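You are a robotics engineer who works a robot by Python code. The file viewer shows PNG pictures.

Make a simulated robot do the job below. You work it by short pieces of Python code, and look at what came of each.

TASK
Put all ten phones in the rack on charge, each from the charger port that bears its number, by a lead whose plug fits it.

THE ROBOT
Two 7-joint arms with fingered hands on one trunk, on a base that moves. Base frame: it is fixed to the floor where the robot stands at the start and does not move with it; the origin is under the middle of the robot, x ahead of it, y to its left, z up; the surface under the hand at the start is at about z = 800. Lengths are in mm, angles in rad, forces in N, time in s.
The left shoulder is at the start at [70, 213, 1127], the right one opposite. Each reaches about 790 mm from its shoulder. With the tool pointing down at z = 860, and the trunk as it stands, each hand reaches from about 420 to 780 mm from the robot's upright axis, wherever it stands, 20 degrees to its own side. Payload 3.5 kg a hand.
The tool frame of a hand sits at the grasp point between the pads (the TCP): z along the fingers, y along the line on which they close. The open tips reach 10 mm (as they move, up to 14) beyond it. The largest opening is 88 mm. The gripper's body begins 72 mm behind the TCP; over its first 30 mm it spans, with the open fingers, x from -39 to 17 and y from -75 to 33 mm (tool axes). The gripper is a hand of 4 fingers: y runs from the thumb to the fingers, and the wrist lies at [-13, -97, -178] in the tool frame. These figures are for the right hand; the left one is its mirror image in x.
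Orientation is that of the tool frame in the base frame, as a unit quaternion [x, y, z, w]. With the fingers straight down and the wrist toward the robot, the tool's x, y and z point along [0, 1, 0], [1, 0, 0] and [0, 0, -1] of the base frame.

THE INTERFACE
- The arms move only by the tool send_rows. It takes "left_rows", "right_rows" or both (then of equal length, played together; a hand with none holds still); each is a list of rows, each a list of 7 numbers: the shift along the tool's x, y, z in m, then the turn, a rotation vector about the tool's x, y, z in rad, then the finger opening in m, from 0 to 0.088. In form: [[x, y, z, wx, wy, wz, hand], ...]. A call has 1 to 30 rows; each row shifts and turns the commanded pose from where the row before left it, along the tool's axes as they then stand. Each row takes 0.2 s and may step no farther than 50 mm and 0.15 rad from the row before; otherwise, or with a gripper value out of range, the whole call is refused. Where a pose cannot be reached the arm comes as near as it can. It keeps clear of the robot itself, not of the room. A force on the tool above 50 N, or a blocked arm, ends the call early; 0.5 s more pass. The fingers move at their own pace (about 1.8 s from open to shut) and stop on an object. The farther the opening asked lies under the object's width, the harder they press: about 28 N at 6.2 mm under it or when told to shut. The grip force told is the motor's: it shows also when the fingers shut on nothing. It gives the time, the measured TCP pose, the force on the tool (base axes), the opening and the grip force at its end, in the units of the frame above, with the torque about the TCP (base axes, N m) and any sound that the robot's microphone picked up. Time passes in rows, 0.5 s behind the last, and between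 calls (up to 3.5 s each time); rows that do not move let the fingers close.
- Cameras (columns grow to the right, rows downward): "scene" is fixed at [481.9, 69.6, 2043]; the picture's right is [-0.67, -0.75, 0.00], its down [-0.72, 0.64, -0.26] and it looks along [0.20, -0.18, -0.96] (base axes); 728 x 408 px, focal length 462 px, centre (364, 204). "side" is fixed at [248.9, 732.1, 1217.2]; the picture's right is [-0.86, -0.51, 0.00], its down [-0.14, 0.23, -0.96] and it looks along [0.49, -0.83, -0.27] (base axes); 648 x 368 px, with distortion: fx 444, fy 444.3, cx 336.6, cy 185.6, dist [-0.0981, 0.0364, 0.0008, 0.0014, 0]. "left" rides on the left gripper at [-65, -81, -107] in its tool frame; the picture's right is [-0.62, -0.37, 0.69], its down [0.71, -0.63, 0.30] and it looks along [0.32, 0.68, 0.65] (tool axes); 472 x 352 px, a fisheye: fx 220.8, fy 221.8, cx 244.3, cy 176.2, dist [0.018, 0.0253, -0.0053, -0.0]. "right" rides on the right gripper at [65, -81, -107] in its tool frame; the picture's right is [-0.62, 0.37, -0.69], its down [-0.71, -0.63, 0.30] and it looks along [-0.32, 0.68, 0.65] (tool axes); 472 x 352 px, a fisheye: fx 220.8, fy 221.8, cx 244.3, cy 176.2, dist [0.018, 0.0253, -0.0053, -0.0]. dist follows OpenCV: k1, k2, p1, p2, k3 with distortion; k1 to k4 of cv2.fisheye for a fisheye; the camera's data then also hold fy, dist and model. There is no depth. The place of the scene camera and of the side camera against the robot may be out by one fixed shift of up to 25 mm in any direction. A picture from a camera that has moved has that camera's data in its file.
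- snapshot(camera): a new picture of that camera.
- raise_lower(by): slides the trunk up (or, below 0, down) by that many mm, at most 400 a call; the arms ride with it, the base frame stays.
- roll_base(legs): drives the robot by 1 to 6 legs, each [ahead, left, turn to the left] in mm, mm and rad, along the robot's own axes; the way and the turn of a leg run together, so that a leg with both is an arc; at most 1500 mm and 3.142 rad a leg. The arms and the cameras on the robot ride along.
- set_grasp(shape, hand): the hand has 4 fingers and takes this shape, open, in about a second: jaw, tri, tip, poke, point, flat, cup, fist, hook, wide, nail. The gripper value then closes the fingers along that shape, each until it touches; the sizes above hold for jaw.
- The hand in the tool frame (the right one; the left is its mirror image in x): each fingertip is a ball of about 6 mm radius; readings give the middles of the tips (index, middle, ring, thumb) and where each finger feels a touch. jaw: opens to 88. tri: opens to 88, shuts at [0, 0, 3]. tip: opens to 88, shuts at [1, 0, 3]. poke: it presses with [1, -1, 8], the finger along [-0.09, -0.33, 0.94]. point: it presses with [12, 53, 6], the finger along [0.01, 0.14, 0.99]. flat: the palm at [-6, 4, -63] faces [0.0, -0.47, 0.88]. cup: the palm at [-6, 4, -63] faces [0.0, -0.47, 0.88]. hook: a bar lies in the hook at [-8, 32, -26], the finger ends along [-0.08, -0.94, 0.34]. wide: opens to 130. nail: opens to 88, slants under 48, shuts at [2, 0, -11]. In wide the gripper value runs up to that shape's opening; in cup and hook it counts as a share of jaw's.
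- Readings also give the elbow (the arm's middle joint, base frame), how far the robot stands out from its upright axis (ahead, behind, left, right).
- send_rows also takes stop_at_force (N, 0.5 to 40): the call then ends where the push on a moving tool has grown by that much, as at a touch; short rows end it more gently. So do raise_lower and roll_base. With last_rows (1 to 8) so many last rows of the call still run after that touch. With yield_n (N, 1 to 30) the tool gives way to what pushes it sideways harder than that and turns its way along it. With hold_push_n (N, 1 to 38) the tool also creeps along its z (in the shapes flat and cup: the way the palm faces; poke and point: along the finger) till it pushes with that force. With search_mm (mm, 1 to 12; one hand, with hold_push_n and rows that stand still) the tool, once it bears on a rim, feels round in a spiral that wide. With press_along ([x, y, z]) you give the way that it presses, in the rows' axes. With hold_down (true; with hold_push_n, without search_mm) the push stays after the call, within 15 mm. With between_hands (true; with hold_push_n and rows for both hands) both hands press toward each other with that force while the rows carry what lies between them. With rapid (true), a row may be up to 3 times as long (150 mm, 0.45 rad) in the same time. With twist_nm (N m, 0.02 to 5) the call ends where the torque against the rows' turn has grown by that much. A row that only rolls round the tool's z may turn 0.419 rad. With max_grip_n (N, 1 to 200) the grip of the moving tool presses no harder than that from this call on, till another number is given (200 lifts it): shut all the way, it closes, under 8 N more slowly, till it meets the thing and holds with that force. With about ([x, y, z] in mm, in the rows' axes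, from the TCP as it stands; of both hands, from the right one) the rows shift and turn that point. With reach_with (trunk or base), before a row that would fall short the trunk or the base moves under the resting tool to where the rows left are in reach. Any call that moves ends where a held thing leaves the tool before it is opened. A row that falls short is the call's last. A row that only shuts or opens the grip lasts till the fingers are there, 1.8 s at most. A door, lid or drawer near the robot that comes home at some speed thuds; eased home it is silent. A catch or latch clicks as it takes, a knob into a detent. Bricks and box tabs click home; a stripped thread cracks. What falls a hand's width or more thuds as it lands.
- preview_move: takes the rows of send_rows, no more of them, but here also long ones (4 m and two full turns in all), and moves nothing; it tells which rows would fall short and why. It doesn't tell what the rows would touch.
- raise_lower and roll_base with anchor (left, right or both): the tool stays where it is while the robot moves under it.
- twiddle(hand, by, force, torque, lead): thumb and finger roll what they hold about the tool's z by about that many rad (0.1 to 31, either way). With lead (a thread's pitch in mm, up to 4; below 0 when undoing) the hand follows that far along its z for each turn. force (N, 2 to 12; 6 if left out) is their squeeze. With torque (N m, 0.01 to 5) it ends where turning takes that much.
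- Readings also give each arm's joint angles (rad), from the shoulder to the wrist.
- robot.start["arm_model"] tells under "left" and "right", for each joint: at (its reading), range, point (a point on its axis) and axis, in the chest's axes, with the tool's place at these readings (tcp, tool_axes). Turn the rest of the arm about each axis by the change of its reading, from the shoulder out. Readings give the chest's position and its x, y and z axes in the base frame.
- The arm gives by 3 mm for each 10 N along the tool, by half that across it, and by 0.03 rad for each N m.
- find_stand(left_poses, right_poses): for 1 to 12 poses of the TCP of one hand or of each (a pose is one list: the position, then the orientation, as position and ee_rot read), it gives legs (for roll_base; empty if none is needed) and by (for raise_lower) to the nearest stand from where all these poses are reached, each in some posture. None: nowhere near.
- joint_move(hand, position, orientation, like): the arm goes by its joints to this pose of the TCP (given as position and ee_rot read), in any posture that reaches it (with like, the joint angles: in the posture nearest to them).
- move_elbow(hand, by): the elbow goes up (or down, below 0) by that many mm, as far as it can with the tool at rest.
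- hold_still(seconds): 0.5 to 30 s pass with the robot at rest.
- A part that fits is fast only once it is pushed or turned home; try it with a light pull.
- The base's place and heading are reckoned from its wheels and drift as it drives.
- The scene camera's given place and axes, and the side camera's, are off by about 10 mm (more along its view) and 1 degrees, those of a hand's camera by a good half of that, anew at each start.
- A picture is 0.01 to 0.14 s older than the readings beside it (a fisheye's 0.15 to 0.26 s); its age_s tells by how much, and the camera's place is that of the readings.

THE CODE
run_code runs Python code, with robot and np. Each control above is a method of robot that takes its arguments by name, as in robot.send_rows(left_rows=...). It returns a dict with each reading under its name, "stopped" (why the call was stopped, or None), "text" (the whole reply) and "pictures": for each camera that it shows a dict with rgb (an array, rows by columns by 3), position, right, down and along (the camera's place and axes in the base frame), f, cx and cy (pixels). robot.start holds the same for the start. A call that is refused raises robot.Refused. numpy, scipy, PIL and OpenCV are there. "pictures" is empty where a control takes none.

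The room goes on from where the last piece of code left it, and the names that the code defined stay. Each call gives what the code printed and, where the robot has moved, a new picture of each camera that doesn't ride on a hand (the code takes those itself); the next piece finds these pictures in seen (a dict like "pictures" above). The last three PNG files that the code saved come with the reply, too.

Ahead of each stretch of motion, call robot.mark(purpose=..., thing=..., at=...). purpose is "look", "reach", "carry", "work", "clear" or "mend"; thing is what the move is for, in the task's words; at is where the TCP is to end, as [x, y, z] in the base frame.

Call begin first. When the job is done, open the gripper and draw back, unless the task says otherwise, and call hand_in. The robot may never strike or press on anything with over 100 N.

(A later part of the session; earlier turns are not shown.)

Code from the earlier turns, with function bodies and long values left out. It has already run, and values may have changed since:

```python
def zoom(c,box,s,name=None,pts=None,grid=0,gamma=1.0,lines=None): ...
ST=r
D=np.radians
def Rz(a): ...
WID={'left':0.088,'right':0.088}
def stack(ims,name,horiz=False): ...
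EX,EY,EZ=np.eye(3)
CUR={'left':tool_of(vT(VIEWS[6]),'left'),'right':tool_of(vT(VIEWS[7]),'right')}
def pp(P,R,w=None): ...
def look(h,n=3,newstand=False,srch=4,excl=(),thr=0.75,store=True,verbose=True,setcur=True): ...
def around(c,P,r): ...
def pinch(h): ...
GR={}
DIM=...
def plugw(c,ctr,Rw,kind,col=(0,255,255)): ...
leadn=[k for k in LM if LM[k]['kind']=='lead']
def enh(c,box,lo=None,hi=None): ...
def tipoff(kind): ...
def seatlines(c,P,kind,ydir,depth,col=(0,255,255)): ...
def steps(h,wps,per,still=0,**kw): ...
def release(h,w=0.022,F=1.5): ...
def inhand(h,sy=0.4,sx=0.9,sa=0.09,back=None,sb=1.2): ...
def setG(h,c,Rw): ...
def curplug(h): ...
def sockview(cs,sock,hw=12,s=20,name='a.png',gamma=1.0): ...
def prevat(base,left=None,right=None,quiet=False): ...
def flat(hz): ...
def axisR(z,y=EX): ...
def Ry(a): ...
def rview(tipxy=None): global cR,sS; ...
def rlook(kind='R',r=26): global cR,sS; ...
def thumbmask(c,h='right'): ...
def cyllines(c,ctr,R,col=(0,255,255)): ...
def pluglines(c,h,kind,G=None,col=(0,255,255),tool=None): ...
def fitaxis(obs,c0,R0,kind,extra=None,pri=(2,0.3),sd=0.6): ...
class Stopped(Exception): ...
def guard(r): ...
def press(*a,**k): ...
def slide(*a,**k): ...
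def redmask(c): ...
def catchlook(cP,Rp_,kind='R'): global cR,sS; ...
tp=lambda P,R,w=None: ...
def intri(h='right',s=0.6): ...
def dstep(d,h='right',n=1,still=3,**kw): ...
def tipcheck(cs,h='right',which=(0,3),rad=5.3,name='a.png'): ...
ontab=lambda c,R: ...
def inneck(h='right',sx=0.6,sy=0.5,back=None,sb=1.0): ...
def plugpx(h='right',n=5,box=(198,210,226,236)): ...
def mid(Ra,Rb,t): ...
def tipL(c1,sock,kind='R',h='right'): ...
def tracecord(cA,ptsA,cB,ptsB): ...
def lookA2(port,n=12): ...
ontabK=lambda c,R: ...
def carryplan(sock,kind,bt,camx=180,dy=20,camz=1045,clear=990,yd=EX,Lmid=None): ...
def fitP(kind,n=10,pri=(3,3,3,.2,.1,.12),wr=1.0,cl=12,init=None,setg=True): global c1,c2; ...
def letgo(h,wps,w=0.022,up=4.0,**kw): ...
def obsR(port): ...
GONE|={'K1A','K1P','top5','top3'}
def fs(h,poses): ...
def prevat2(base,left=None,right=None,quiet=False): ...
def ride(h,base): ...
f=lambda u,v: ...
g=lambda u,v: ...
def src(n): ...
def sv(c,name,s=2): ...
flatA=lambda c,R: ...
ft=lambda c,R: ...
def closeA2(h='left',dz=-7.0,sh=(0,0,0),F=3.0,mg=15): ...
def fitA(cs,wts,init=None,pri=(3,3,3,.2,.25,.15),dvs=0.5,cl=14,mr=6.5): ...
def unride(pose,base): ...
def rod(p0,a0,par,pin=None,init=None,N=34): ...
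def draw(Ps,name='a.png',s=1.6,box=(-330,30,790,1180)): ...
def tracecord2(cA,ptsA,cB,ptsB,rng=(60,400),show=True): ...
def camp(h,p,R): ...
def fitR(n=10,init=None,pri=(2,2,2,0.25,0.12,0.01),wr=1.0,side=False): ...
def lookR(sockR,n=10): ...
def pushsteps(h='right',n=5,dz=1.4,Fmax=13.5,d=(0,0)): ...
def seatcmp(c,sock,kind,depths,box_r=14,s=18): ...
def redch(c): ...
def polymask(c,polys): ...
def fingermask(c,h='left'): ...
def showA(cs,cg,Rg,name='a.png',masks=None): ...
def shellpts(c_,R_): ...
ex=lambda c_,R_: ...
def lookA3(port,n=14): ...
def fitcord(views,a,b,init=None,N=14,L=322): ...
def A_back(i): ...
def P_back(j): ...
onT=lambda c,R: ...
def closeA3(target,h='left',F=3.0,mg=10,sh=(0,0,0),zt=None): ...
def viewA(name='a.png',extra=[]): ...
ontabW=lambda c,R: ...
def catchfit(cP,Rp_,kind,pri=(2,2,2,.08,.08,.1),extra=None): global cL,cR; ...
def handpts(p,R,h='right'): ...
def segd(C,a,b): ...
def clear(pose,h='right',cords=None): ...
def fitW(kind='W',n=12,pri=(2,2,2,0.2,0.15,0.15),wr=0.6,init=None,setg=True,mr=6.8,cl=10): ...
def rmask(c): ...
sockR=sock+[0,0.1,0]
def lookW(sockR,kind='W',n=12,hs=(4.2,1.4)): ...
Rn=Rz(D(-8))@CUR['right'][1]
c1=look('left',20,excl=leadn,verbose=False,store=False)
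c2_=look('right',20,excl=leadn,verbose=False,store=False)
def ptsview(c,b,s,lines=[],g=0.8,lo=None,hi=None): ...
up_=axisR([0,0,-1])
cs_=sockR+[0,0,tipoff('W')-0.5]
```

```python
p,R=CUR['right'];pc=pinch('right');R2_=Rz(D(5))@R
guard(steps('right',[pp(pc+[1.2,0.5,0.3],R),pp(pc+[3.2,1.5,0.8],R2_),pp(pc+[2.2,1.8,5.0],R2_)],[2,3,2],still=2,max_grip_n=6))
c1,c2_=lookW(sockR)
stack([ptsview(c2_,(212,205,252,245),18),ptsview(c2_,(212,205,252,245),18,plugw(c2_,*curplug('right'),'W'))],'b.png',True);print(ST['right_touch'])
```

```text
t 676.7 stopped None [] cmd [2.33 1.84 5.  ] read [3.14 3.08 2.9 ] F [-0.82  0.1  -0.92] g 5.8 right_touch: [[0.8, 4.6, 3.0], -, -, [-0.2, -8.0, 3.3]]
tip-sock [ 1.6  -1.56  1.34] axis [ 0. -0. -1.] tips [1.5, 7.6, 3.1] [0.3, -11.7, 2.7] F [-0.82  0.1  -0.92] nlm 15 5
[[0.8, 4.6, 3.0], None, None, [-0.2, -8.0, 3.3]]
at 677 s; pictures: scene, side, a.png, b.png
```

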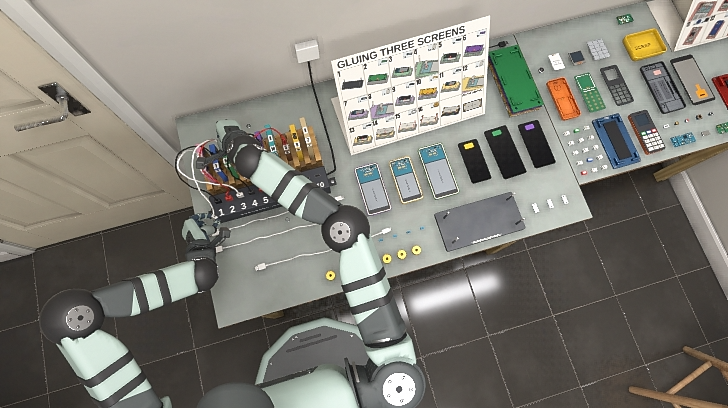

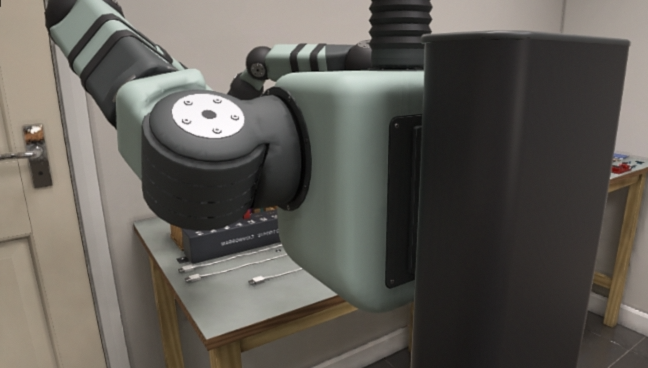

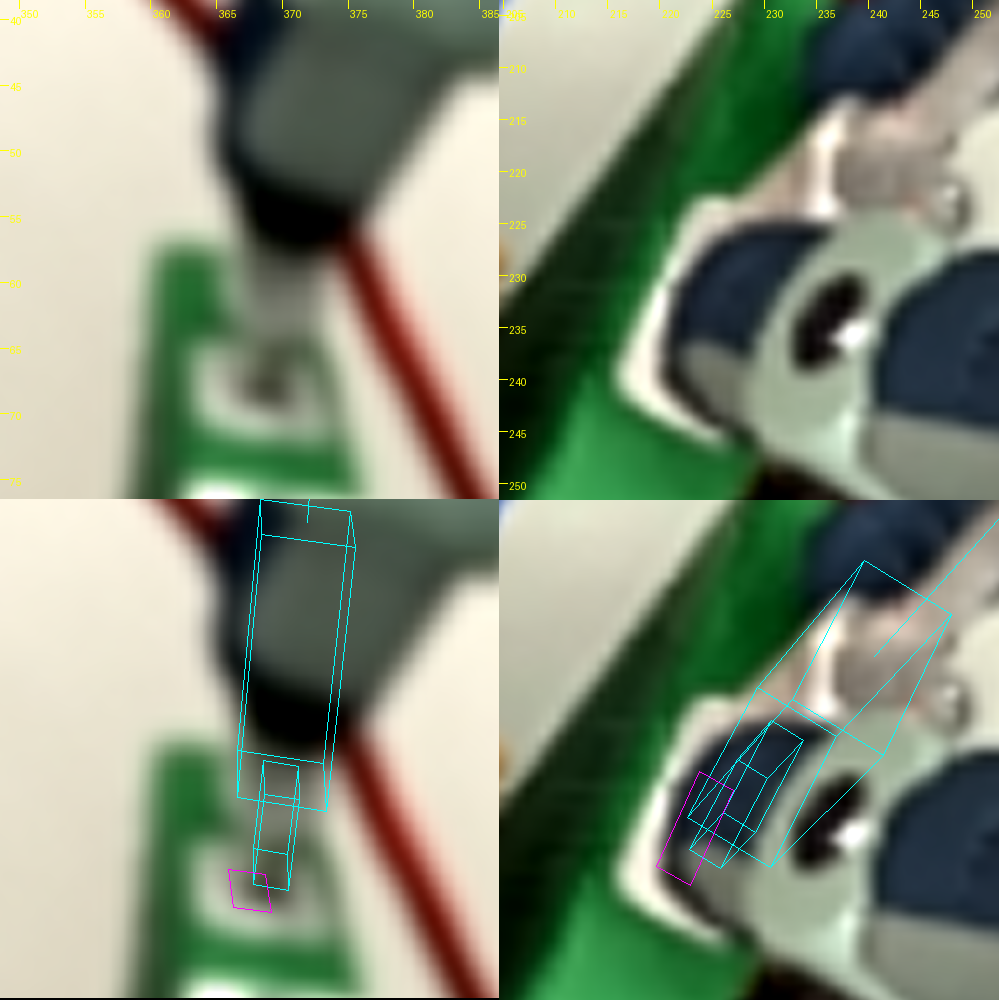

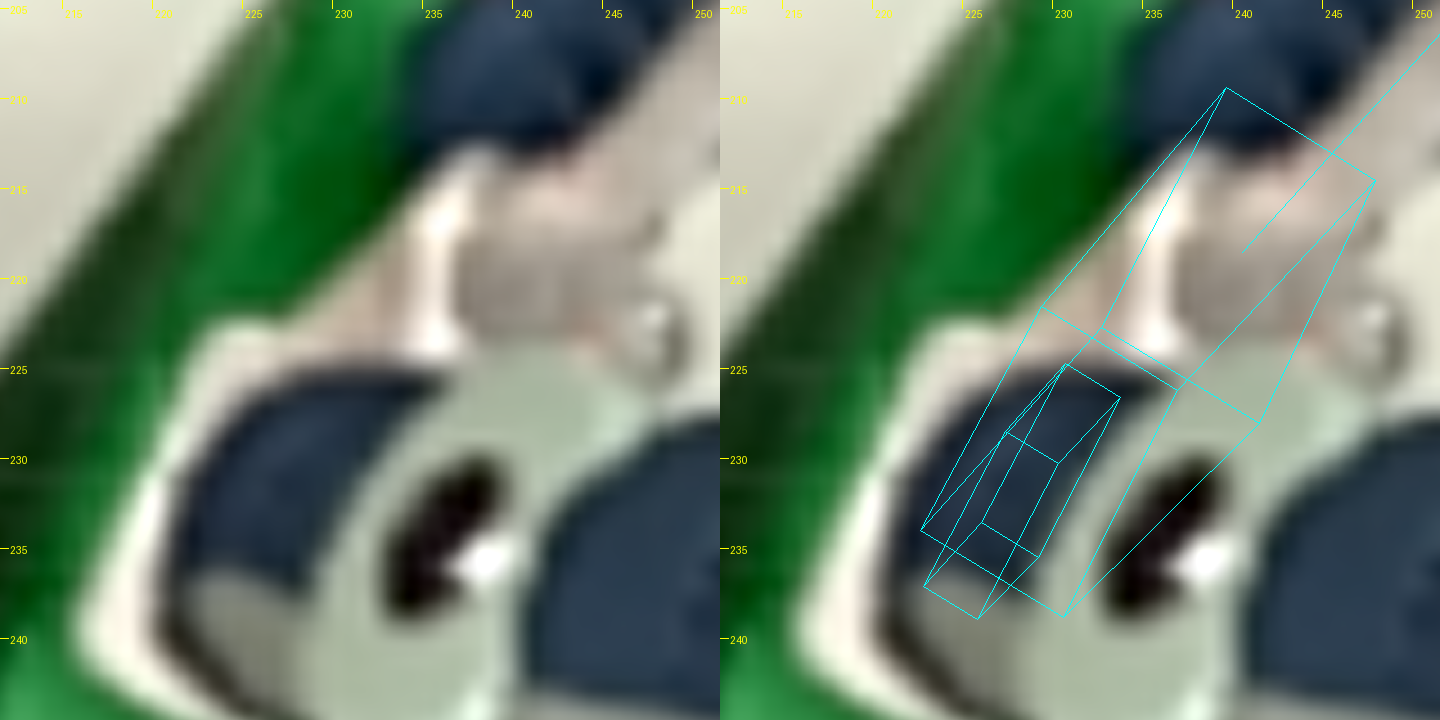

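```python
p,R=CUR['right']
guard(steps('right',[(p+[-0.2,0.3,-3.5],R)],[3],stop_at_force=3))
press('right',7,n=5,shift=(0,0,0),max_grip_n=10)
c1,c2_=lookW(sockR)
stack([ptsview(c2_,(212,205,252,245),18),ptsview(c2_,(212,205,252,245),18,seatlines(c2_,sockR,'W',EX,2))],'b.png',True);print(ST['right_touch'])
```

```text
t 678.1 stopped stopped in row 3 (right hand): the force [] cmd [-0.2  0.3 -3.5] read [-0.35 -0.41 -1.8 ] F [-0.3  -1.17  1.3 ] g 5.7 right_touch: [[0.7, 3.4, 2.9], -, -, [0.8, -8.1, 3.2]]
t 679.3 stopped: None []
  right T [ 402.  -139.6  993.3] F [-0.7  0.2  4.6] w 6.5 g 9.5 q [ 1.85  0.05  1.26  0.88  0.84 -0.04 -0.43]  [[0.8, 4.3, 3.3], -, -, [1.0, -8.1, 2.8]]
moved [-0.27  0.09 -1.5 ] meanF [-0.7   0.17  4.63] right_touch: [[0.8, 4.3, 3.3], -, -, [1.0, -8.1, 2.8]]
tip-sock [ 1.77 -0.6  -2.25] axis [ 0. -0. -1.] tips [1.9, 7.0, 3.5] [-0.4, -12.1, 2.1] F [-0.7   0.17  4.63] nlm 14 6
[[0.8, 4.3, 3.3], None, None, [1.0, -8.1, 2.8]]
at 679 s; pictures: scene, side, a.png, b.png
```

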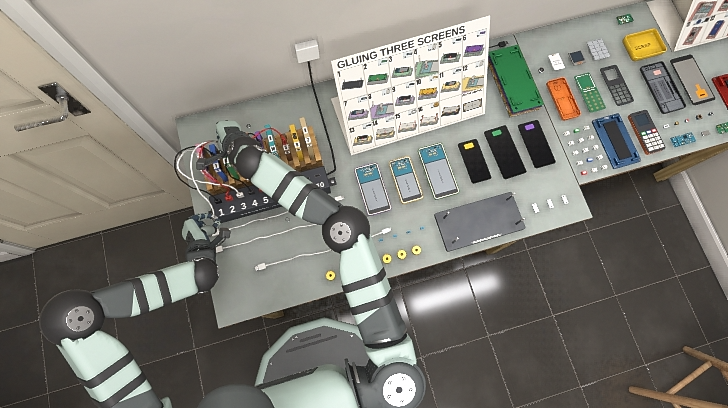

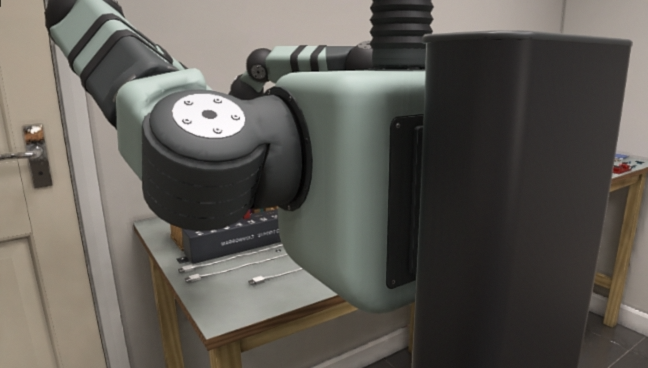

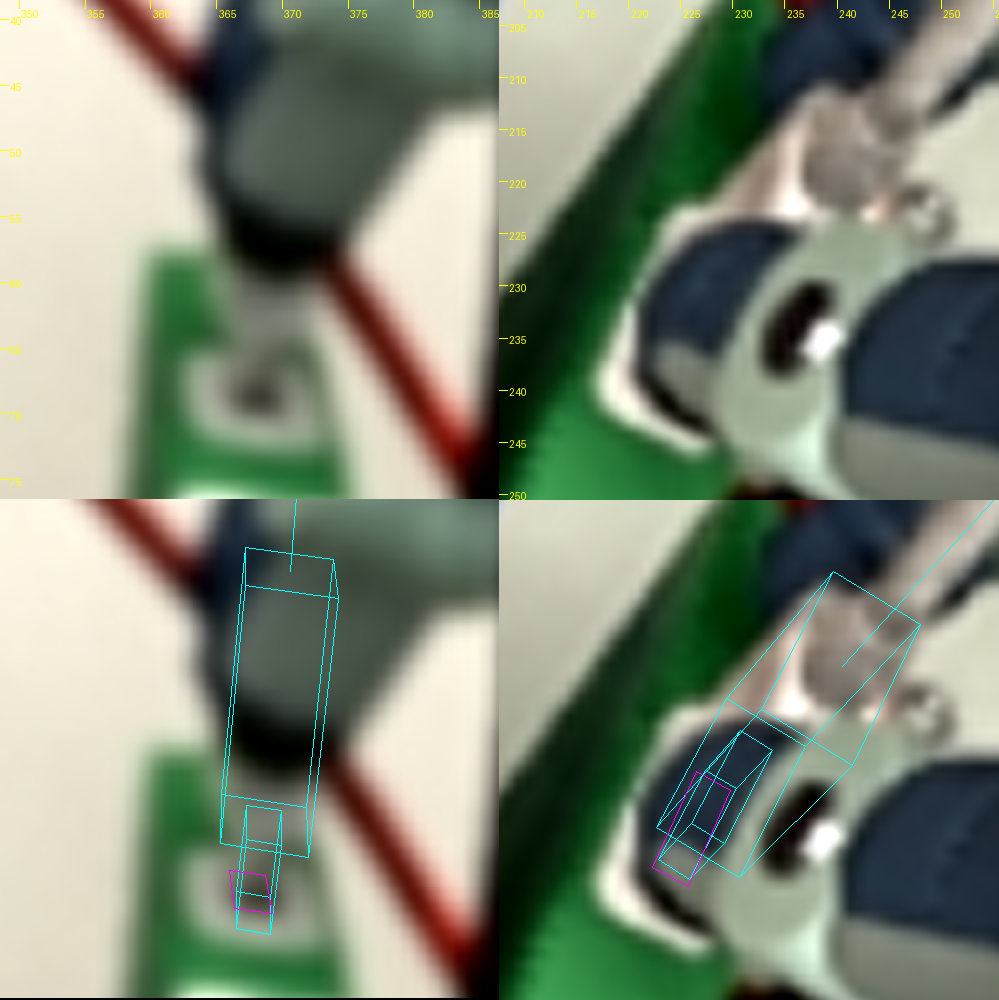

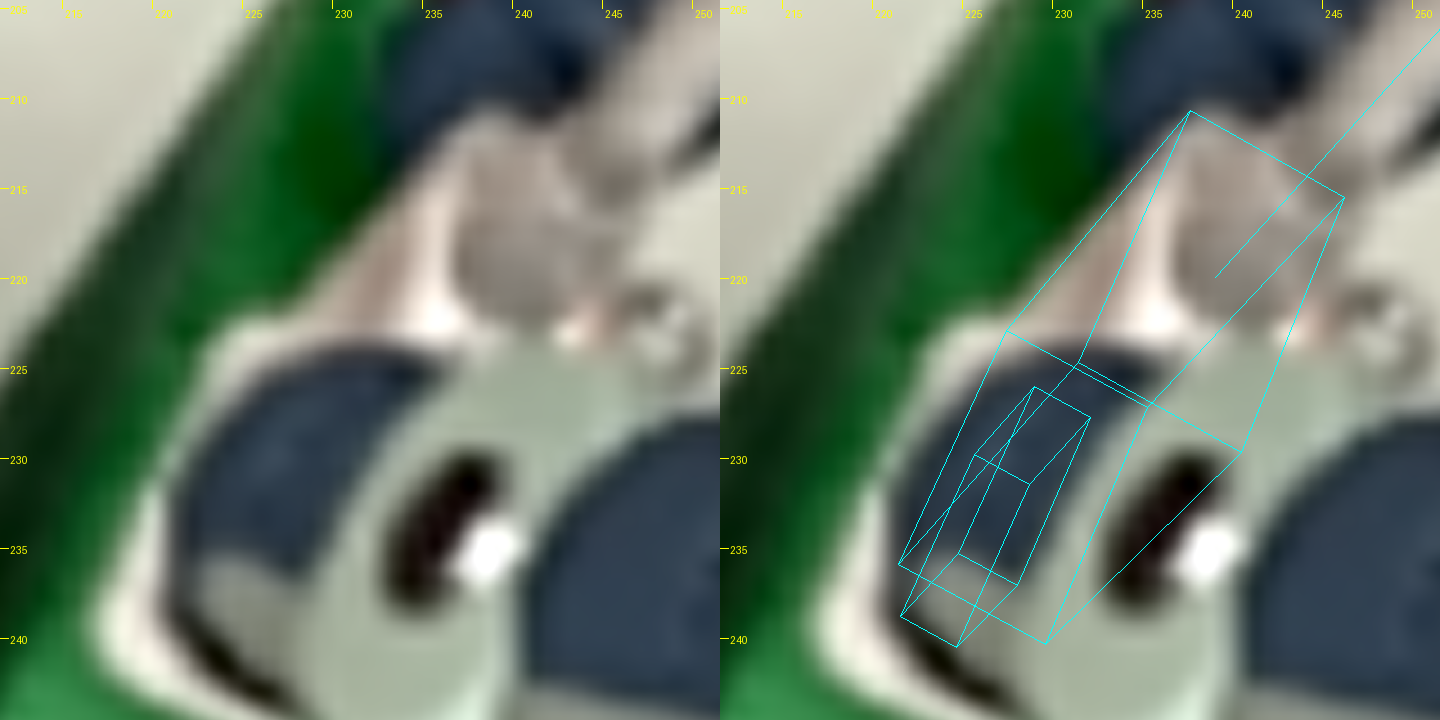

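```python
press('right',10,n=6,shift=(-0.3,-0.6,0),max_grip_n=15)
c1,c2_=lookW(sockR)
stack([ptsview(c2_,(212,205,252,245),18),ptsview(c2_,(212,205,252,245),18,seatlines(c2_,sockR,'W',EX,2))],'b.png',True);print(ST['right_touch'])
```

```text
t 680.7 stopped: None []
  right T [ 401.5 -140.4  991.7] F [-1.2  0.1  8.7] w 5.8 g 15.5 q [ 1.85  0.05  1.26  0.88  0.83 -0.04 -0.43]  [[2.0, 3.9, 3.1], -, -, [0.2, -8.4, 2.1]]
moved [-0.53 -0.72 -1.6 ] meanF [-1.22  0.07  8.73] right_touch: [[2.0, 3.9, 3.1], -, -, [0.2, -8.4, 2.1]]
tip-sock [ 1.63 -0.95 -3.54] axis [ 0.  0. -1.] tips [1.7, 6.3, 3.3] [-0.4, -12.1, 2.1] F [-1.22  0.07  8.73] nlm 14 7
[[2.0, 3.9, 3.1], None, None, [0.2, -8.4, 2.1]]
at 681 s; pictures: scene, side, a.png, b.png
```

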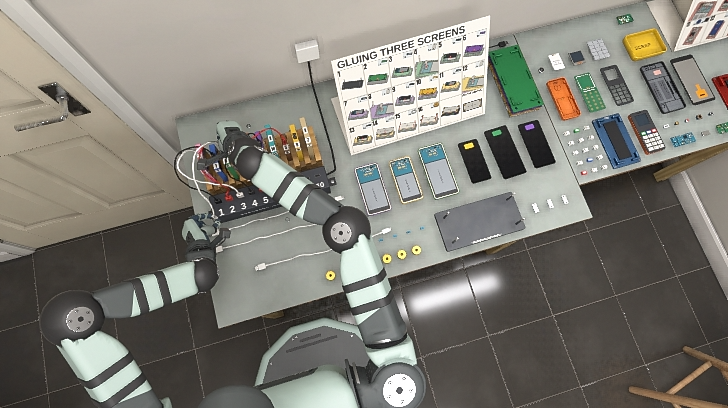

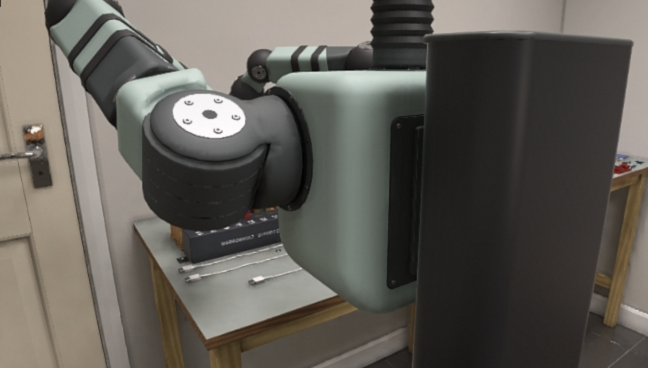

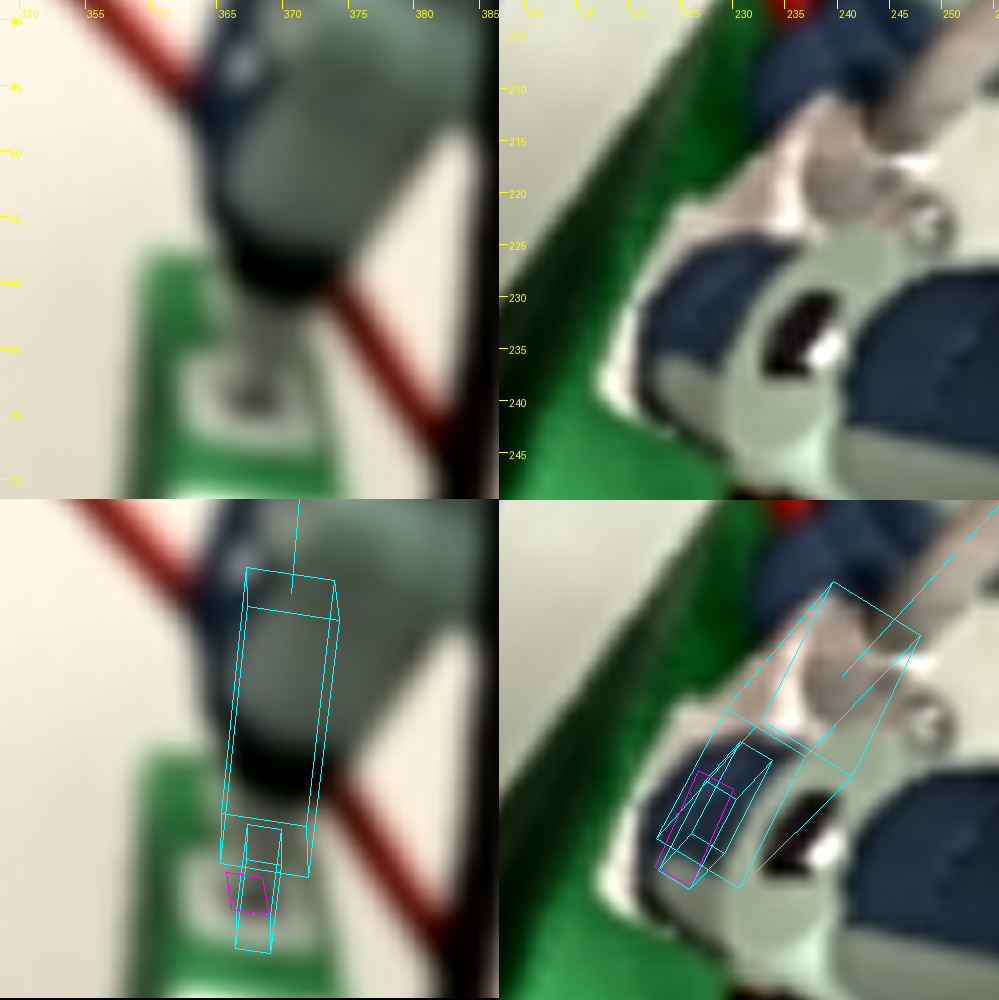

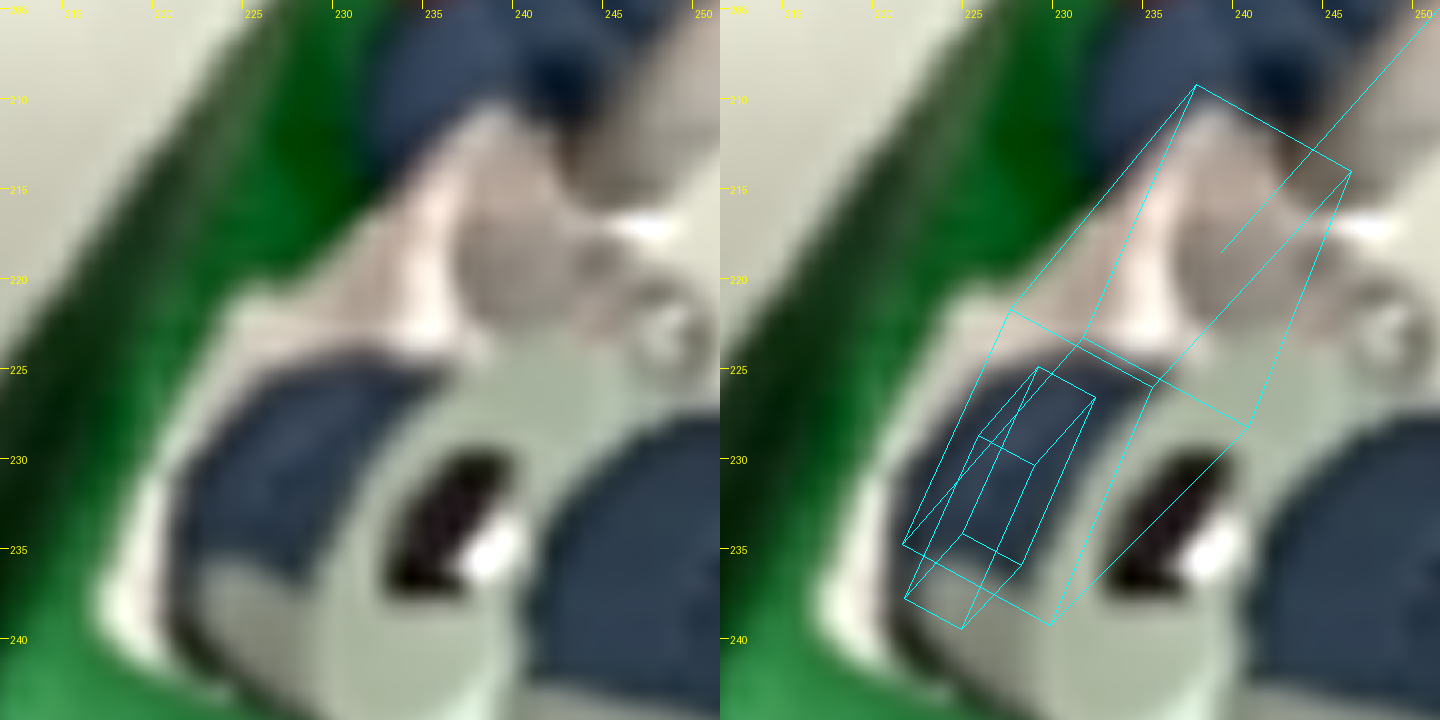

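```python
p,R=CUR['right'];pc=pinch('right');R2_=Rz(D(-1.5))@R
guard(steps('right',[pp(pc+[0,0.2,3.5],R),pp(pc+[0,0.3,7],R),pp(pc+[-0.8,0.5,10.5],R2_)],[2,2,2],still=2,max_grip_n=6))
c1,c2_=lookW(sockR)
stack([ptsview(c2_,(212,205,252,245),18),ptsview(c2_,(212,205,252,245),18,plugw(c2_,*curplug('right'),'W'))],'b.png',True);print(ST['right_touch'])
sockview([c1,c2_],sockR,name='c.png')
```

```text
t 682.5 stopped None [] cmd [-0.84  0.49 10.5 ] read [-0.1   0.63  4.4 ] F [ 0.51 -0.09 -1.12] g 5.9 right_touch: [[-0.2, 3.9, 4.3], -, -, [-1.4, -8.0, 2.8]]
tip-sock [-0.21 -0.91  4.66] axis [ 0. -0. -1.] tips [0.7, 8.2, 3.9] [-1.8, -12.0, 3.1] F [ 0.51 -0.09 -1.12] nlm 14 3
[[-0.2, 3.9, 4.3], None, None, [-1.4, -8.0, 2.8]]
at 682 s; pictures: scene, side, a.png, b.png, c.png
```

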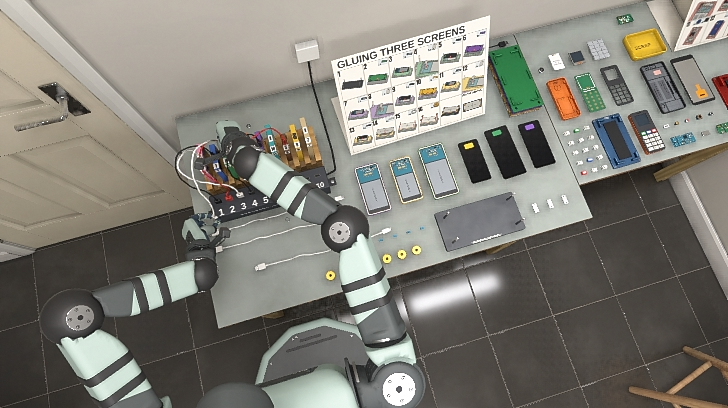

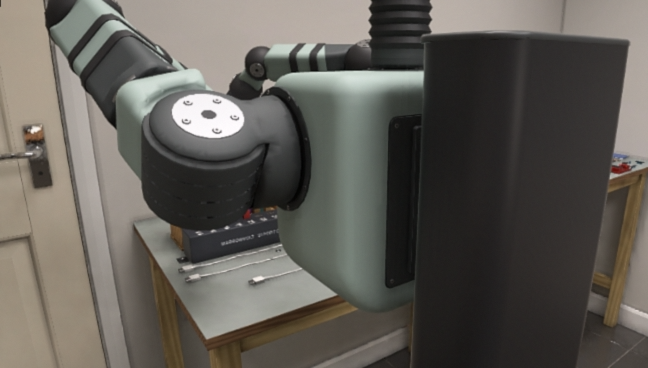

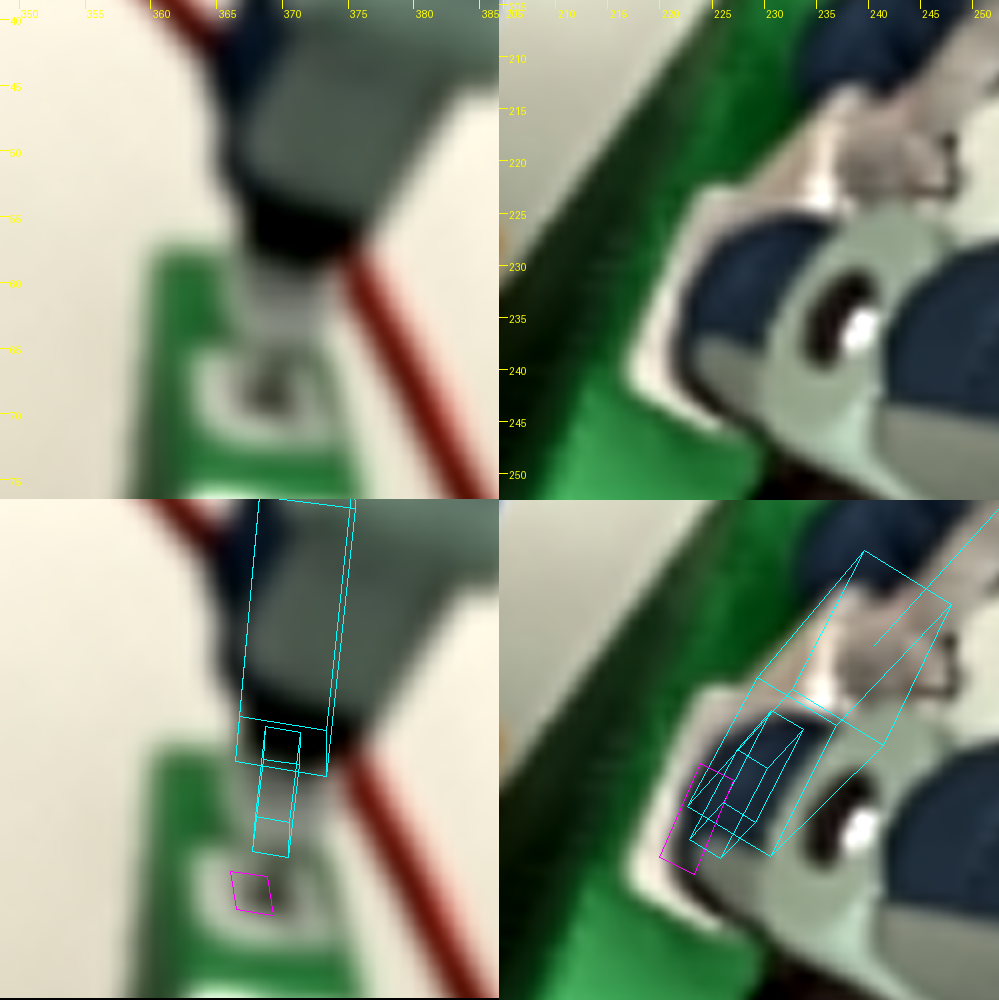

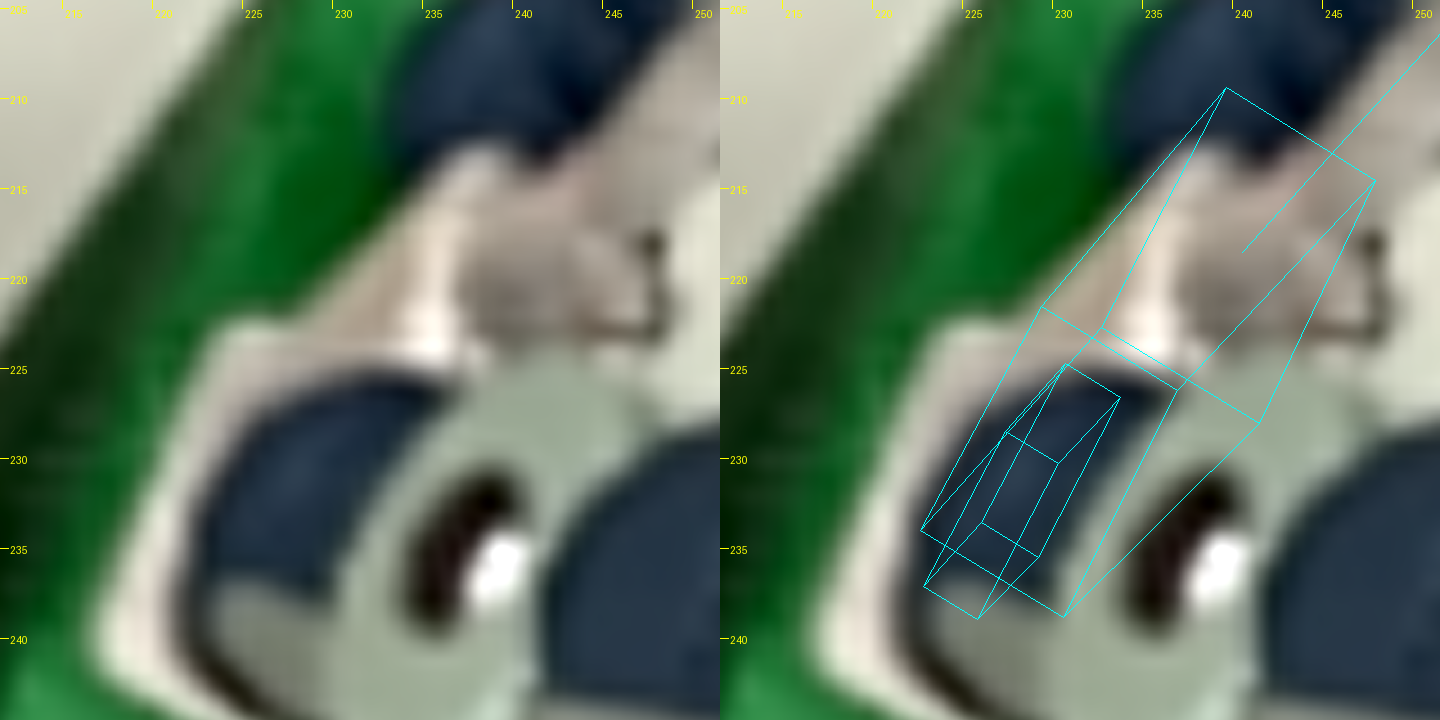

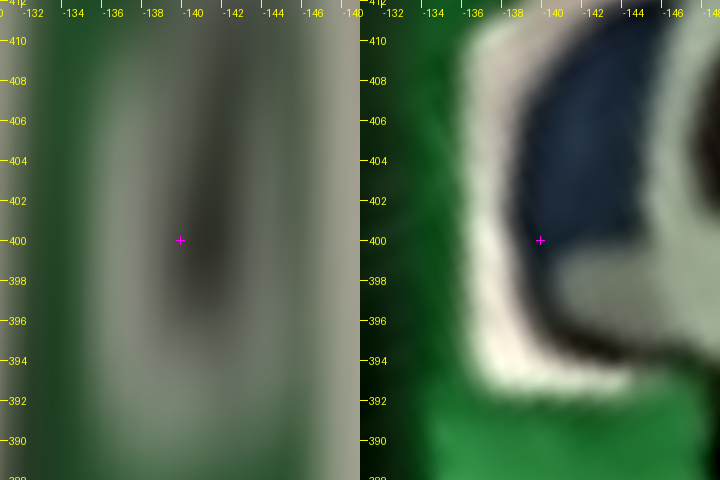

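```python
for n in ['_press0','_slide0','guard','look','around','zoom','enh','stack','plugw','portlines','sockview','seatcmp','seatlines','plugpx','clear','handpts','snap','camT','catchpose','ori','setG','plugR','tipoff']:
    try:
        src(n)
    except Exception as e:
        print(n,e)
print(GR,CUR,WID,DIM)
print(GONE,leadn)
c1,c2=lookW(sockR)
```

```text
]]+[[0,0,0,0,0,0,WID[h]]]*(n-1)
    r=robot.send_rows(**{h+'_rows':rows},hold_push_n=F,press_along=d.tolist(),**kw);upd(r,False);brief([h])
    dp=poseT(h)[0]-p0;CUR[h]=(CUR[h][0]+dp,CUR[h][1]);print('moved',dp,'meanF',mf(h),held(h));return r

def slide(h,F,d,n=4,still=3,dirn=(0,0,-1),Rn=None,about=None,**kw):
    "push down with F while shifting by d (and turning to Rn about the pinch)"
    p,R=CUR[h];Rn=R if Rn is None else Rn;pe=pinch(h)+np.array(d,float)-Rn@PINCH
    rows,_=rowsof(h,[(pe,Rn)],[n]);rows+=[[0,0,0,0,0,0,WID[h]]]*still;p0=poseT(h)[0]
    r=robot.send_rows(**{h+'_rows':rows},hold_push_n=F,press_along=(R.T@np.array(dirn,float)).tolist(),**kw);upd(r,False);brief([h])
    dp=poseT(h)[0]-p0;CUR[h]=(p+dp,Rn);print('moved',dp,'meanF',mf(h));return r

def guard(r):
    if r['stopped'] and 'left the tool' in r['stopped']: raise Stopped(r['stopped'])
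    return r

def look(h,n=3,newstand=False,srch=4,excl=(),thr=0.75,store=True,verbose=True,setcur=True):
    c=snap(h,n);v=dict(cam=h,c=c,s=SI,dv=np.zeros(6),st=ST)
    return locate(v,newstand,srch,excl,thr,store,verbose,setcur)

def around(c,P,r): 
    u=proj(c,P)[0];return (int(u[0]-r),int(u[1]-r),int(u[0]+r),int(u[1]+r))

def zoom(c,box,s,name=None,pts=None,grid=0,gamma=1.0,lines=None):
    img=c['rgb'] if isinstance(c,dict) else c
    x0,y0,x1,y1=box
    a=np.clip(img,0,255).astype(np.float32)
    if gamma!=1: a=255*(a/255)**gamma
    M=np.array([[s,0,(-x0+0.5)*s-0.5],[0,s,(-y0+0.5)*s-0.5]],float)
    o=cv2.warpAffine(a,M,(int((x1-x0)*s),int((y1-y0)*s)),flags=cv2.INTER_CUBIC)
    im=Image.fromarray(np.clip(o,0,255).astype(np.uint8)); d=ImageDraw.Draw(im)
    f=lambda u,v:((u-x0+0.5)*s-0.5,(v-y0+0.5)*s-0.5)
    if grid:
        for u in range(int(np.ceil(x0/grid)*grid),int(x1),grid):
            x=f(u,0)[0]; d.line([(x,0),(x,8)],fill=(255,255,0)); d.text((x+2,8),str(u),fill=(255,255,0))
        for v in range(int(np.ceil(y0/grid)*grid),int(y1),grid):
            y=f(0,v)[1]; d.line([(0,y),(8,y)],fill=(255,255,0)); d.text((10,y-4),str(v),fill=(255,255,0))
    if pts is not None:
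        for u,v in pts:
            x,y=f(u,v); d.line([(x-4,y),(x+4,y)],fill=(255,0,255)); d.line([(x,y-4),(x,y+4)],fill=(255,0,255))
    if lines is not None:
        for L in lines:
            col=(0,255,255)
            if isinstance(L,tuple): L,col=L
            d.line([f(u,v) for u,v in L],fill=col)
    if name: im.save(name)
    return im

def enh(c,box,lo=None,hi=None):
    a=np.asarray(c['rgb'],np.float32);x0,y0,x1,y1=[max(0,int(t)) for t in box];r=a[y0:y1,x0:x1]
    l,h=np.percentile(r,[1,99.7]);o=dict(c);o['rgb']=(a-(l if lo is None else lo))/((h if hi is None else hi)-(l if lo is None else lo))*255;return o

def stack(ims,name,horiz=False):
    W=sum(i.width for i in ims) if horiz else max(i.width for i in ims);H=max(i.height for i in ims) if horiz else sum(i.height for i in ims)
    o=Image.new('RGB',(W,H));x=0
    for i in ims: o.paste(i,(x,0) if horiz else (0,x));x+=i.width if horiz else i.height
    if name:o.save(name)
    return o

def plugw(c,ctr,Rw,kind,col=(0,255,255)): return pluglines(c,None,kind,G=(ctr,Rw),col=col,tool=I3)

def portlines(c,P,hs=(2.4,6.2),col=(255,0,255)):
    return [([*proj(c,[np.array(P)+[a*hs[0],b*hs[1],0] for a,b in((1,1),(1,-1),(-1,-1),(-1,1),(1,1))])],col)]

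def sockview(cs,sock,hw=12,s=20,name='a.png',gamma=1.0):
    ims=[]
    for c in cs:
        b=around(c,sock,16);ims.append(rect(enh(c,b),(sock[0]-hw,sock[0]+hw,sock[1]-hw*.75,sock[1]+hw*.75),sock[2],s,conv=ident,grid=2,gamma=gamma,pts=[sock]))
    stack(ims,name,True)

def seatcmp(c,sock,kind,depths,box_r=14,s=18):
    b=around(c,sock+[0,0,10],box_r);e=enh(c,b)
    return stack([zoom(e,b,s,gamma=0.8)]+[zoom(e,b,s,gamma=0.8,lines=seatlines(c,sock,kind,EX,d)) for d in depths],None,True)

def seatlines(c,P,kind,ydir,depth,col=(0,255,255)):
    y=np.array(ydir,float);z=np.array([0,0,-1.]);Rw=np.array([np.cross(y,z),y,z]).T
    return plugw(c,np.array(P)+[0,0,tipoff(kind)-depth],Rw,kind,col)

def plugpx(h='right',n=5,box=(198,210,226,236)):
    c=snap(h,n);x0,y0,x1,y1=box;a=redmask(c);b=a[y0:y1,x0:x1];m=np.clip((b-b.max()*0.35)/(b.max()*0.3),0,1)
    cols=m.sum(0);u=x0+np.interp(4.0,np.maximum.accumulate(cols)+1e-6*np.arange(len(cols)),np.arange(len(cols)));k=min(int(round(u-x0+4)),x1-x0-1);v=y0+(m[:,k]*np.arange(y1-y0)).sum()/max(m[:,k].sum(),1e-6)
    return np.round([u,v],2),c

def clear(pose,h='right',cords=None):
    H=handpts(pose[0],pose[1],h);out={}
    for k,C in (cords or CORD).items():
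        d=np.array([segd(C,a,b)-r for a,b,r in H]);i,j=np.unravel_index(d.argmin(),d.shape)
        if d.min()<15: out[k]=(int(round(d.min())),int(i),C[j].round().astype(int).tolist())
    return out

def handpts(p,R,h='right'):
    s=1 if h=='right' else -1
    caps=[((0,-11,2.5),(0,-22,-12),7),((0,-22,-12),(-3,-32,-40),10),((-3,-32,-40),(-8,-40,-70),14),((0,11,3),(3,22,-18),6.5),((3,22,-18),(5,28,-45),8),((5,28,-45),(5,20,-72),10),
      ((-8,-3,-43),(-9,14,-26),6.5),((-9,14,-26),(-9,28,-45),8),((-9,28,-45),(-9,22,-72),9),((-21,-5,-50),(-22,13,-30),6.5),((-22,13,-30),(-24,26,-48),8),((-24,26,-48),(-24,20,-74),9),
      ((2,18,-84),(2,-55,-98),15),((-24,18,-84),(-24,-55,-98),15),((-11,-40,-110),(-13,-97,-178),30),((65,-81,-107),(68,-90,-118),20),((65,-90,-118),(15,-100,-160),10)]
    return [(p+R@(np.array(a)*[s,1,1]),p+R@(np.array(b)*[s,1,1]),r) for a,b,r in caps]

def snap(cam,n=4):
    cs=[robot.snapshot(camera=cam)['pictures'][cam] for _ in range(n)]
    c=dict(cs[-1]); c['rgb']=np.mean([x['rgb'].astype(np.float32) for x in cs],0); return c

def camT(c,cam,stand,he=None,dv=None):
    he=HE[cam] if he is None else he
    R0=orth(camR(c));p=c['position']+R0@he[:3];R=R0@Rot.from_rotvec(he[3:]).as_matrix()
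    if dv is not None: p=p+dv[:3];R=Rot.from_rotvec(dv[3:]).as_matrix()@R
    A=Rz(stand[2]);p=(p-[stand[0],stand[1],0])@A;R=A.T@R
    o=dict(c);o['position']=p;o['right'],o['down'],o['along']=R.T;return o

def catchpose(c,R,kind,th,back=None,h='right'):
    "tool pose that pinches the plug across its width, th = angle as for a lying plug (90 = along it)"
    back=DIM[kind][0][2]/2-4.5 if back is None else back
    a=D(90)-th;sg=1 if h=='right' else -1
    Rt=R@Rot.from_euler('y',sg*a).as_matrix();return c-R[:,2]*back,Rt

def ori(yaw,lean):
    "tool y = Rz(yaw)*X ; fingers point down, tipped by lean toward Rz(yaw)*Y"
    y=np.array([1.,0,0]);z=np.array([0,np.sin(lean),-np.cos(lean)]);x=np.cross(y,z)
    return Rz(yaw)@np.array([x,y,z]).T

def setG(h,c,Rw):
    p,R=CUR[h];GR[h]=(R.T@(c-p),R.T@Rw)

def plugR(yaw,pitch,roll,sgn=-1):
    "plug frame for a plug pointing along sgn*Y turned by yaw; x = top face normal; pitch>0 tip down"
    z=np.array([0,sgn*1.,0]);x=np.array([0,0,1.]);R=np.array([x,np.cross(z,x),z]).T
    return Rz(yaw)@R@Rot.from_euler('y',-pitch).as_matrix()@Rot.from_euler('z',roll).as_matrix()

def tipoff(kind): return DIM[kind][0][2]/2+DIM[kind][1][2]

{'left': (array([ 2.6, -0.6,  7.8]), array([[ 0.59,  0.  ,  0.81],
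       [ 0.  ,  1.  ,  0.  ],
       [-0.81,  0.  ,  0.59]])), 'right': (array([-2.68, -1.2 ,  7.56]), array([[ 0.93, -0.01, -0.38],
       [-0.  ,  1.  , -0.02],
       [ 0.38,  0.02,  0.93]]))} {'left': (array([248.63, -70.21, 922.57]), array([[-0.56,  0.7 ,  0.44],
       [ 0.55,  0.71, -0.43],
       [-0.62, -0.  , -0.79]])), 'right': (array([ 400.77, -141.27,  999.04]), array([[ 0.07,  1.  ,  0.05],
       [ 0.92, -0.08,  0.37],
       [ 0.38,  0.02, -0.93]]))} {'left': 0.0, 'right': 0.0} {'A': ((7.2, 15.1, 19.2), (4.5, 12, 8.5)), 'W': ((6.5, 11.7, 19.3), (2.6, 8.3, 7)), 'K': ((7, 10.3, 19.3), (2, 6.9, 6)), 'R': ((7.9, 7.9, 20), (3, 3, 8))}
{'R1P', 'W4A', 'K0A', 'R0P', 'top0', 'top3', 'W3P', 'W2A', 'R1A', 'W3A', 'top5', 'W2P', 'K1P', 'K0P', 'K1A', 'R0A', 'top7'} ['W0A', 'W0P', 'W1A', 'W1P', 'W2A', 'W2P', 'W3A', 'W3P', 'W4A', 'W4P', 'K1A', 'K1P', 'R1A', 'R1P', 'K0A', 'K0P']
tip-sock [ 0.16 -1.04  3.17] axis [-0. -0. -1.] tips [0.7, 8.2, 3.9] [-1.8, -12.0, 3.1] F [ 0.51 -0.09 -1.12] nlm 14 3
at 682 s; pictures: a.png
```

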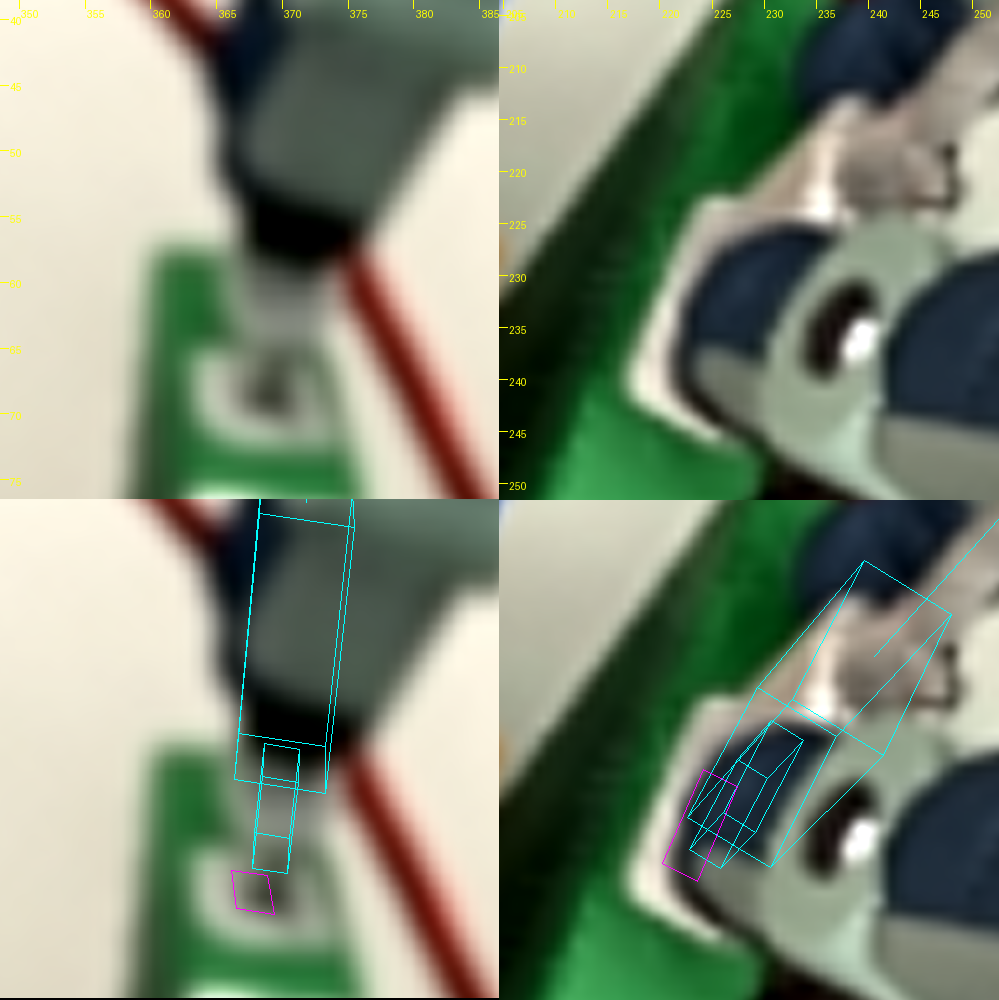

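```python
stack([zoom(c1,(0,0,472,352),2),zoom(c2,(0,0,472,352),2)],'a.png')
print(c1['position'],c2['position'])
b=around(c1,sockR+[0,0,15],35)
zoom(enh(c1,b),b,14,'b.png',grid=5)
print(ST['text'])
```

```text
[ 178.97 -119.77 1046.37] [ 321.22 -115.7  1115.64]
t: 682.5
left_position: [916.2, 140.7, 925.2]
left_ee_rot: [0.552, 0.768, -0.191, 0.263]
left_contact_force: [0.2, 1.0, 0.1]
left_mean force: [-0.55, 0.08, 0.11]
left_wrist_torque: [-0.01, -0.01, 0.0]
left_width: 12.3
left_grip_force: 7.2
left_shape: tip
left_fingertips: [[-0.7, 11.7, 2.7], [6.8, -1.3, -49.7], [21.3, -2.9, -55.0], [-0.2, -13.0, 1.6]]
left_touch: [[-1.3, 8.2, 3.1], -, -, [-0.6, -7.9, 1.9]]
left_joint angles: [2.136, 0.272, 0.84, 2.101, 1.068, 0.651, 1.208]
left_elbow: [806.4, 389.6, 1265.0]
right_position: [1019.6, 6.8, 996.1]
right_ee_rot: [0.856, 0.48, 0.171, -0.086]
right_contact_force: [0.7, 0.1, -0.3]
right_mean force: [0.41, -0.31, -1.12]
right_wrist_torque: [0.05, -0.03, 0.03]
right_width: 3.9
right_grip_force: 5.9
right_shape: tip
right_fingertips: [[0.7, 8.2, 3.9], [-6.9, -2.4, -49.4], [-20.4, -2.9, -54.9], [-1.8, -12.0, 3.1]]
right_touch: [[-0.2, 3.9, 4.3], -, -, [-1.4, -8.0, 2.8]]
right_joint angles: [1.866, 0.044, 1.262, 0.885, 0.862, -0.026, -0.403]
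right_elbow: [622.3, -44.6, 1202.7]
right joints allow a turn about the tool's z of: [0.349, -1.222]
trunk travel left (down, up): [-690.0, 150.0]
robot x, y, heading: [388.9, 292.6, -0.468]
stands out: [722.0, 265.0, 341.0, 275.0]
chest position: [396.6, 292.1, 1125.4]
chest axes: [[0.8923, -0.4515, -0.0042], [0.4515, 0.8923, -0.0004], [0.0039, -0.0016, 1.0]]
at 682 s; pictures: a.png, b.png
```

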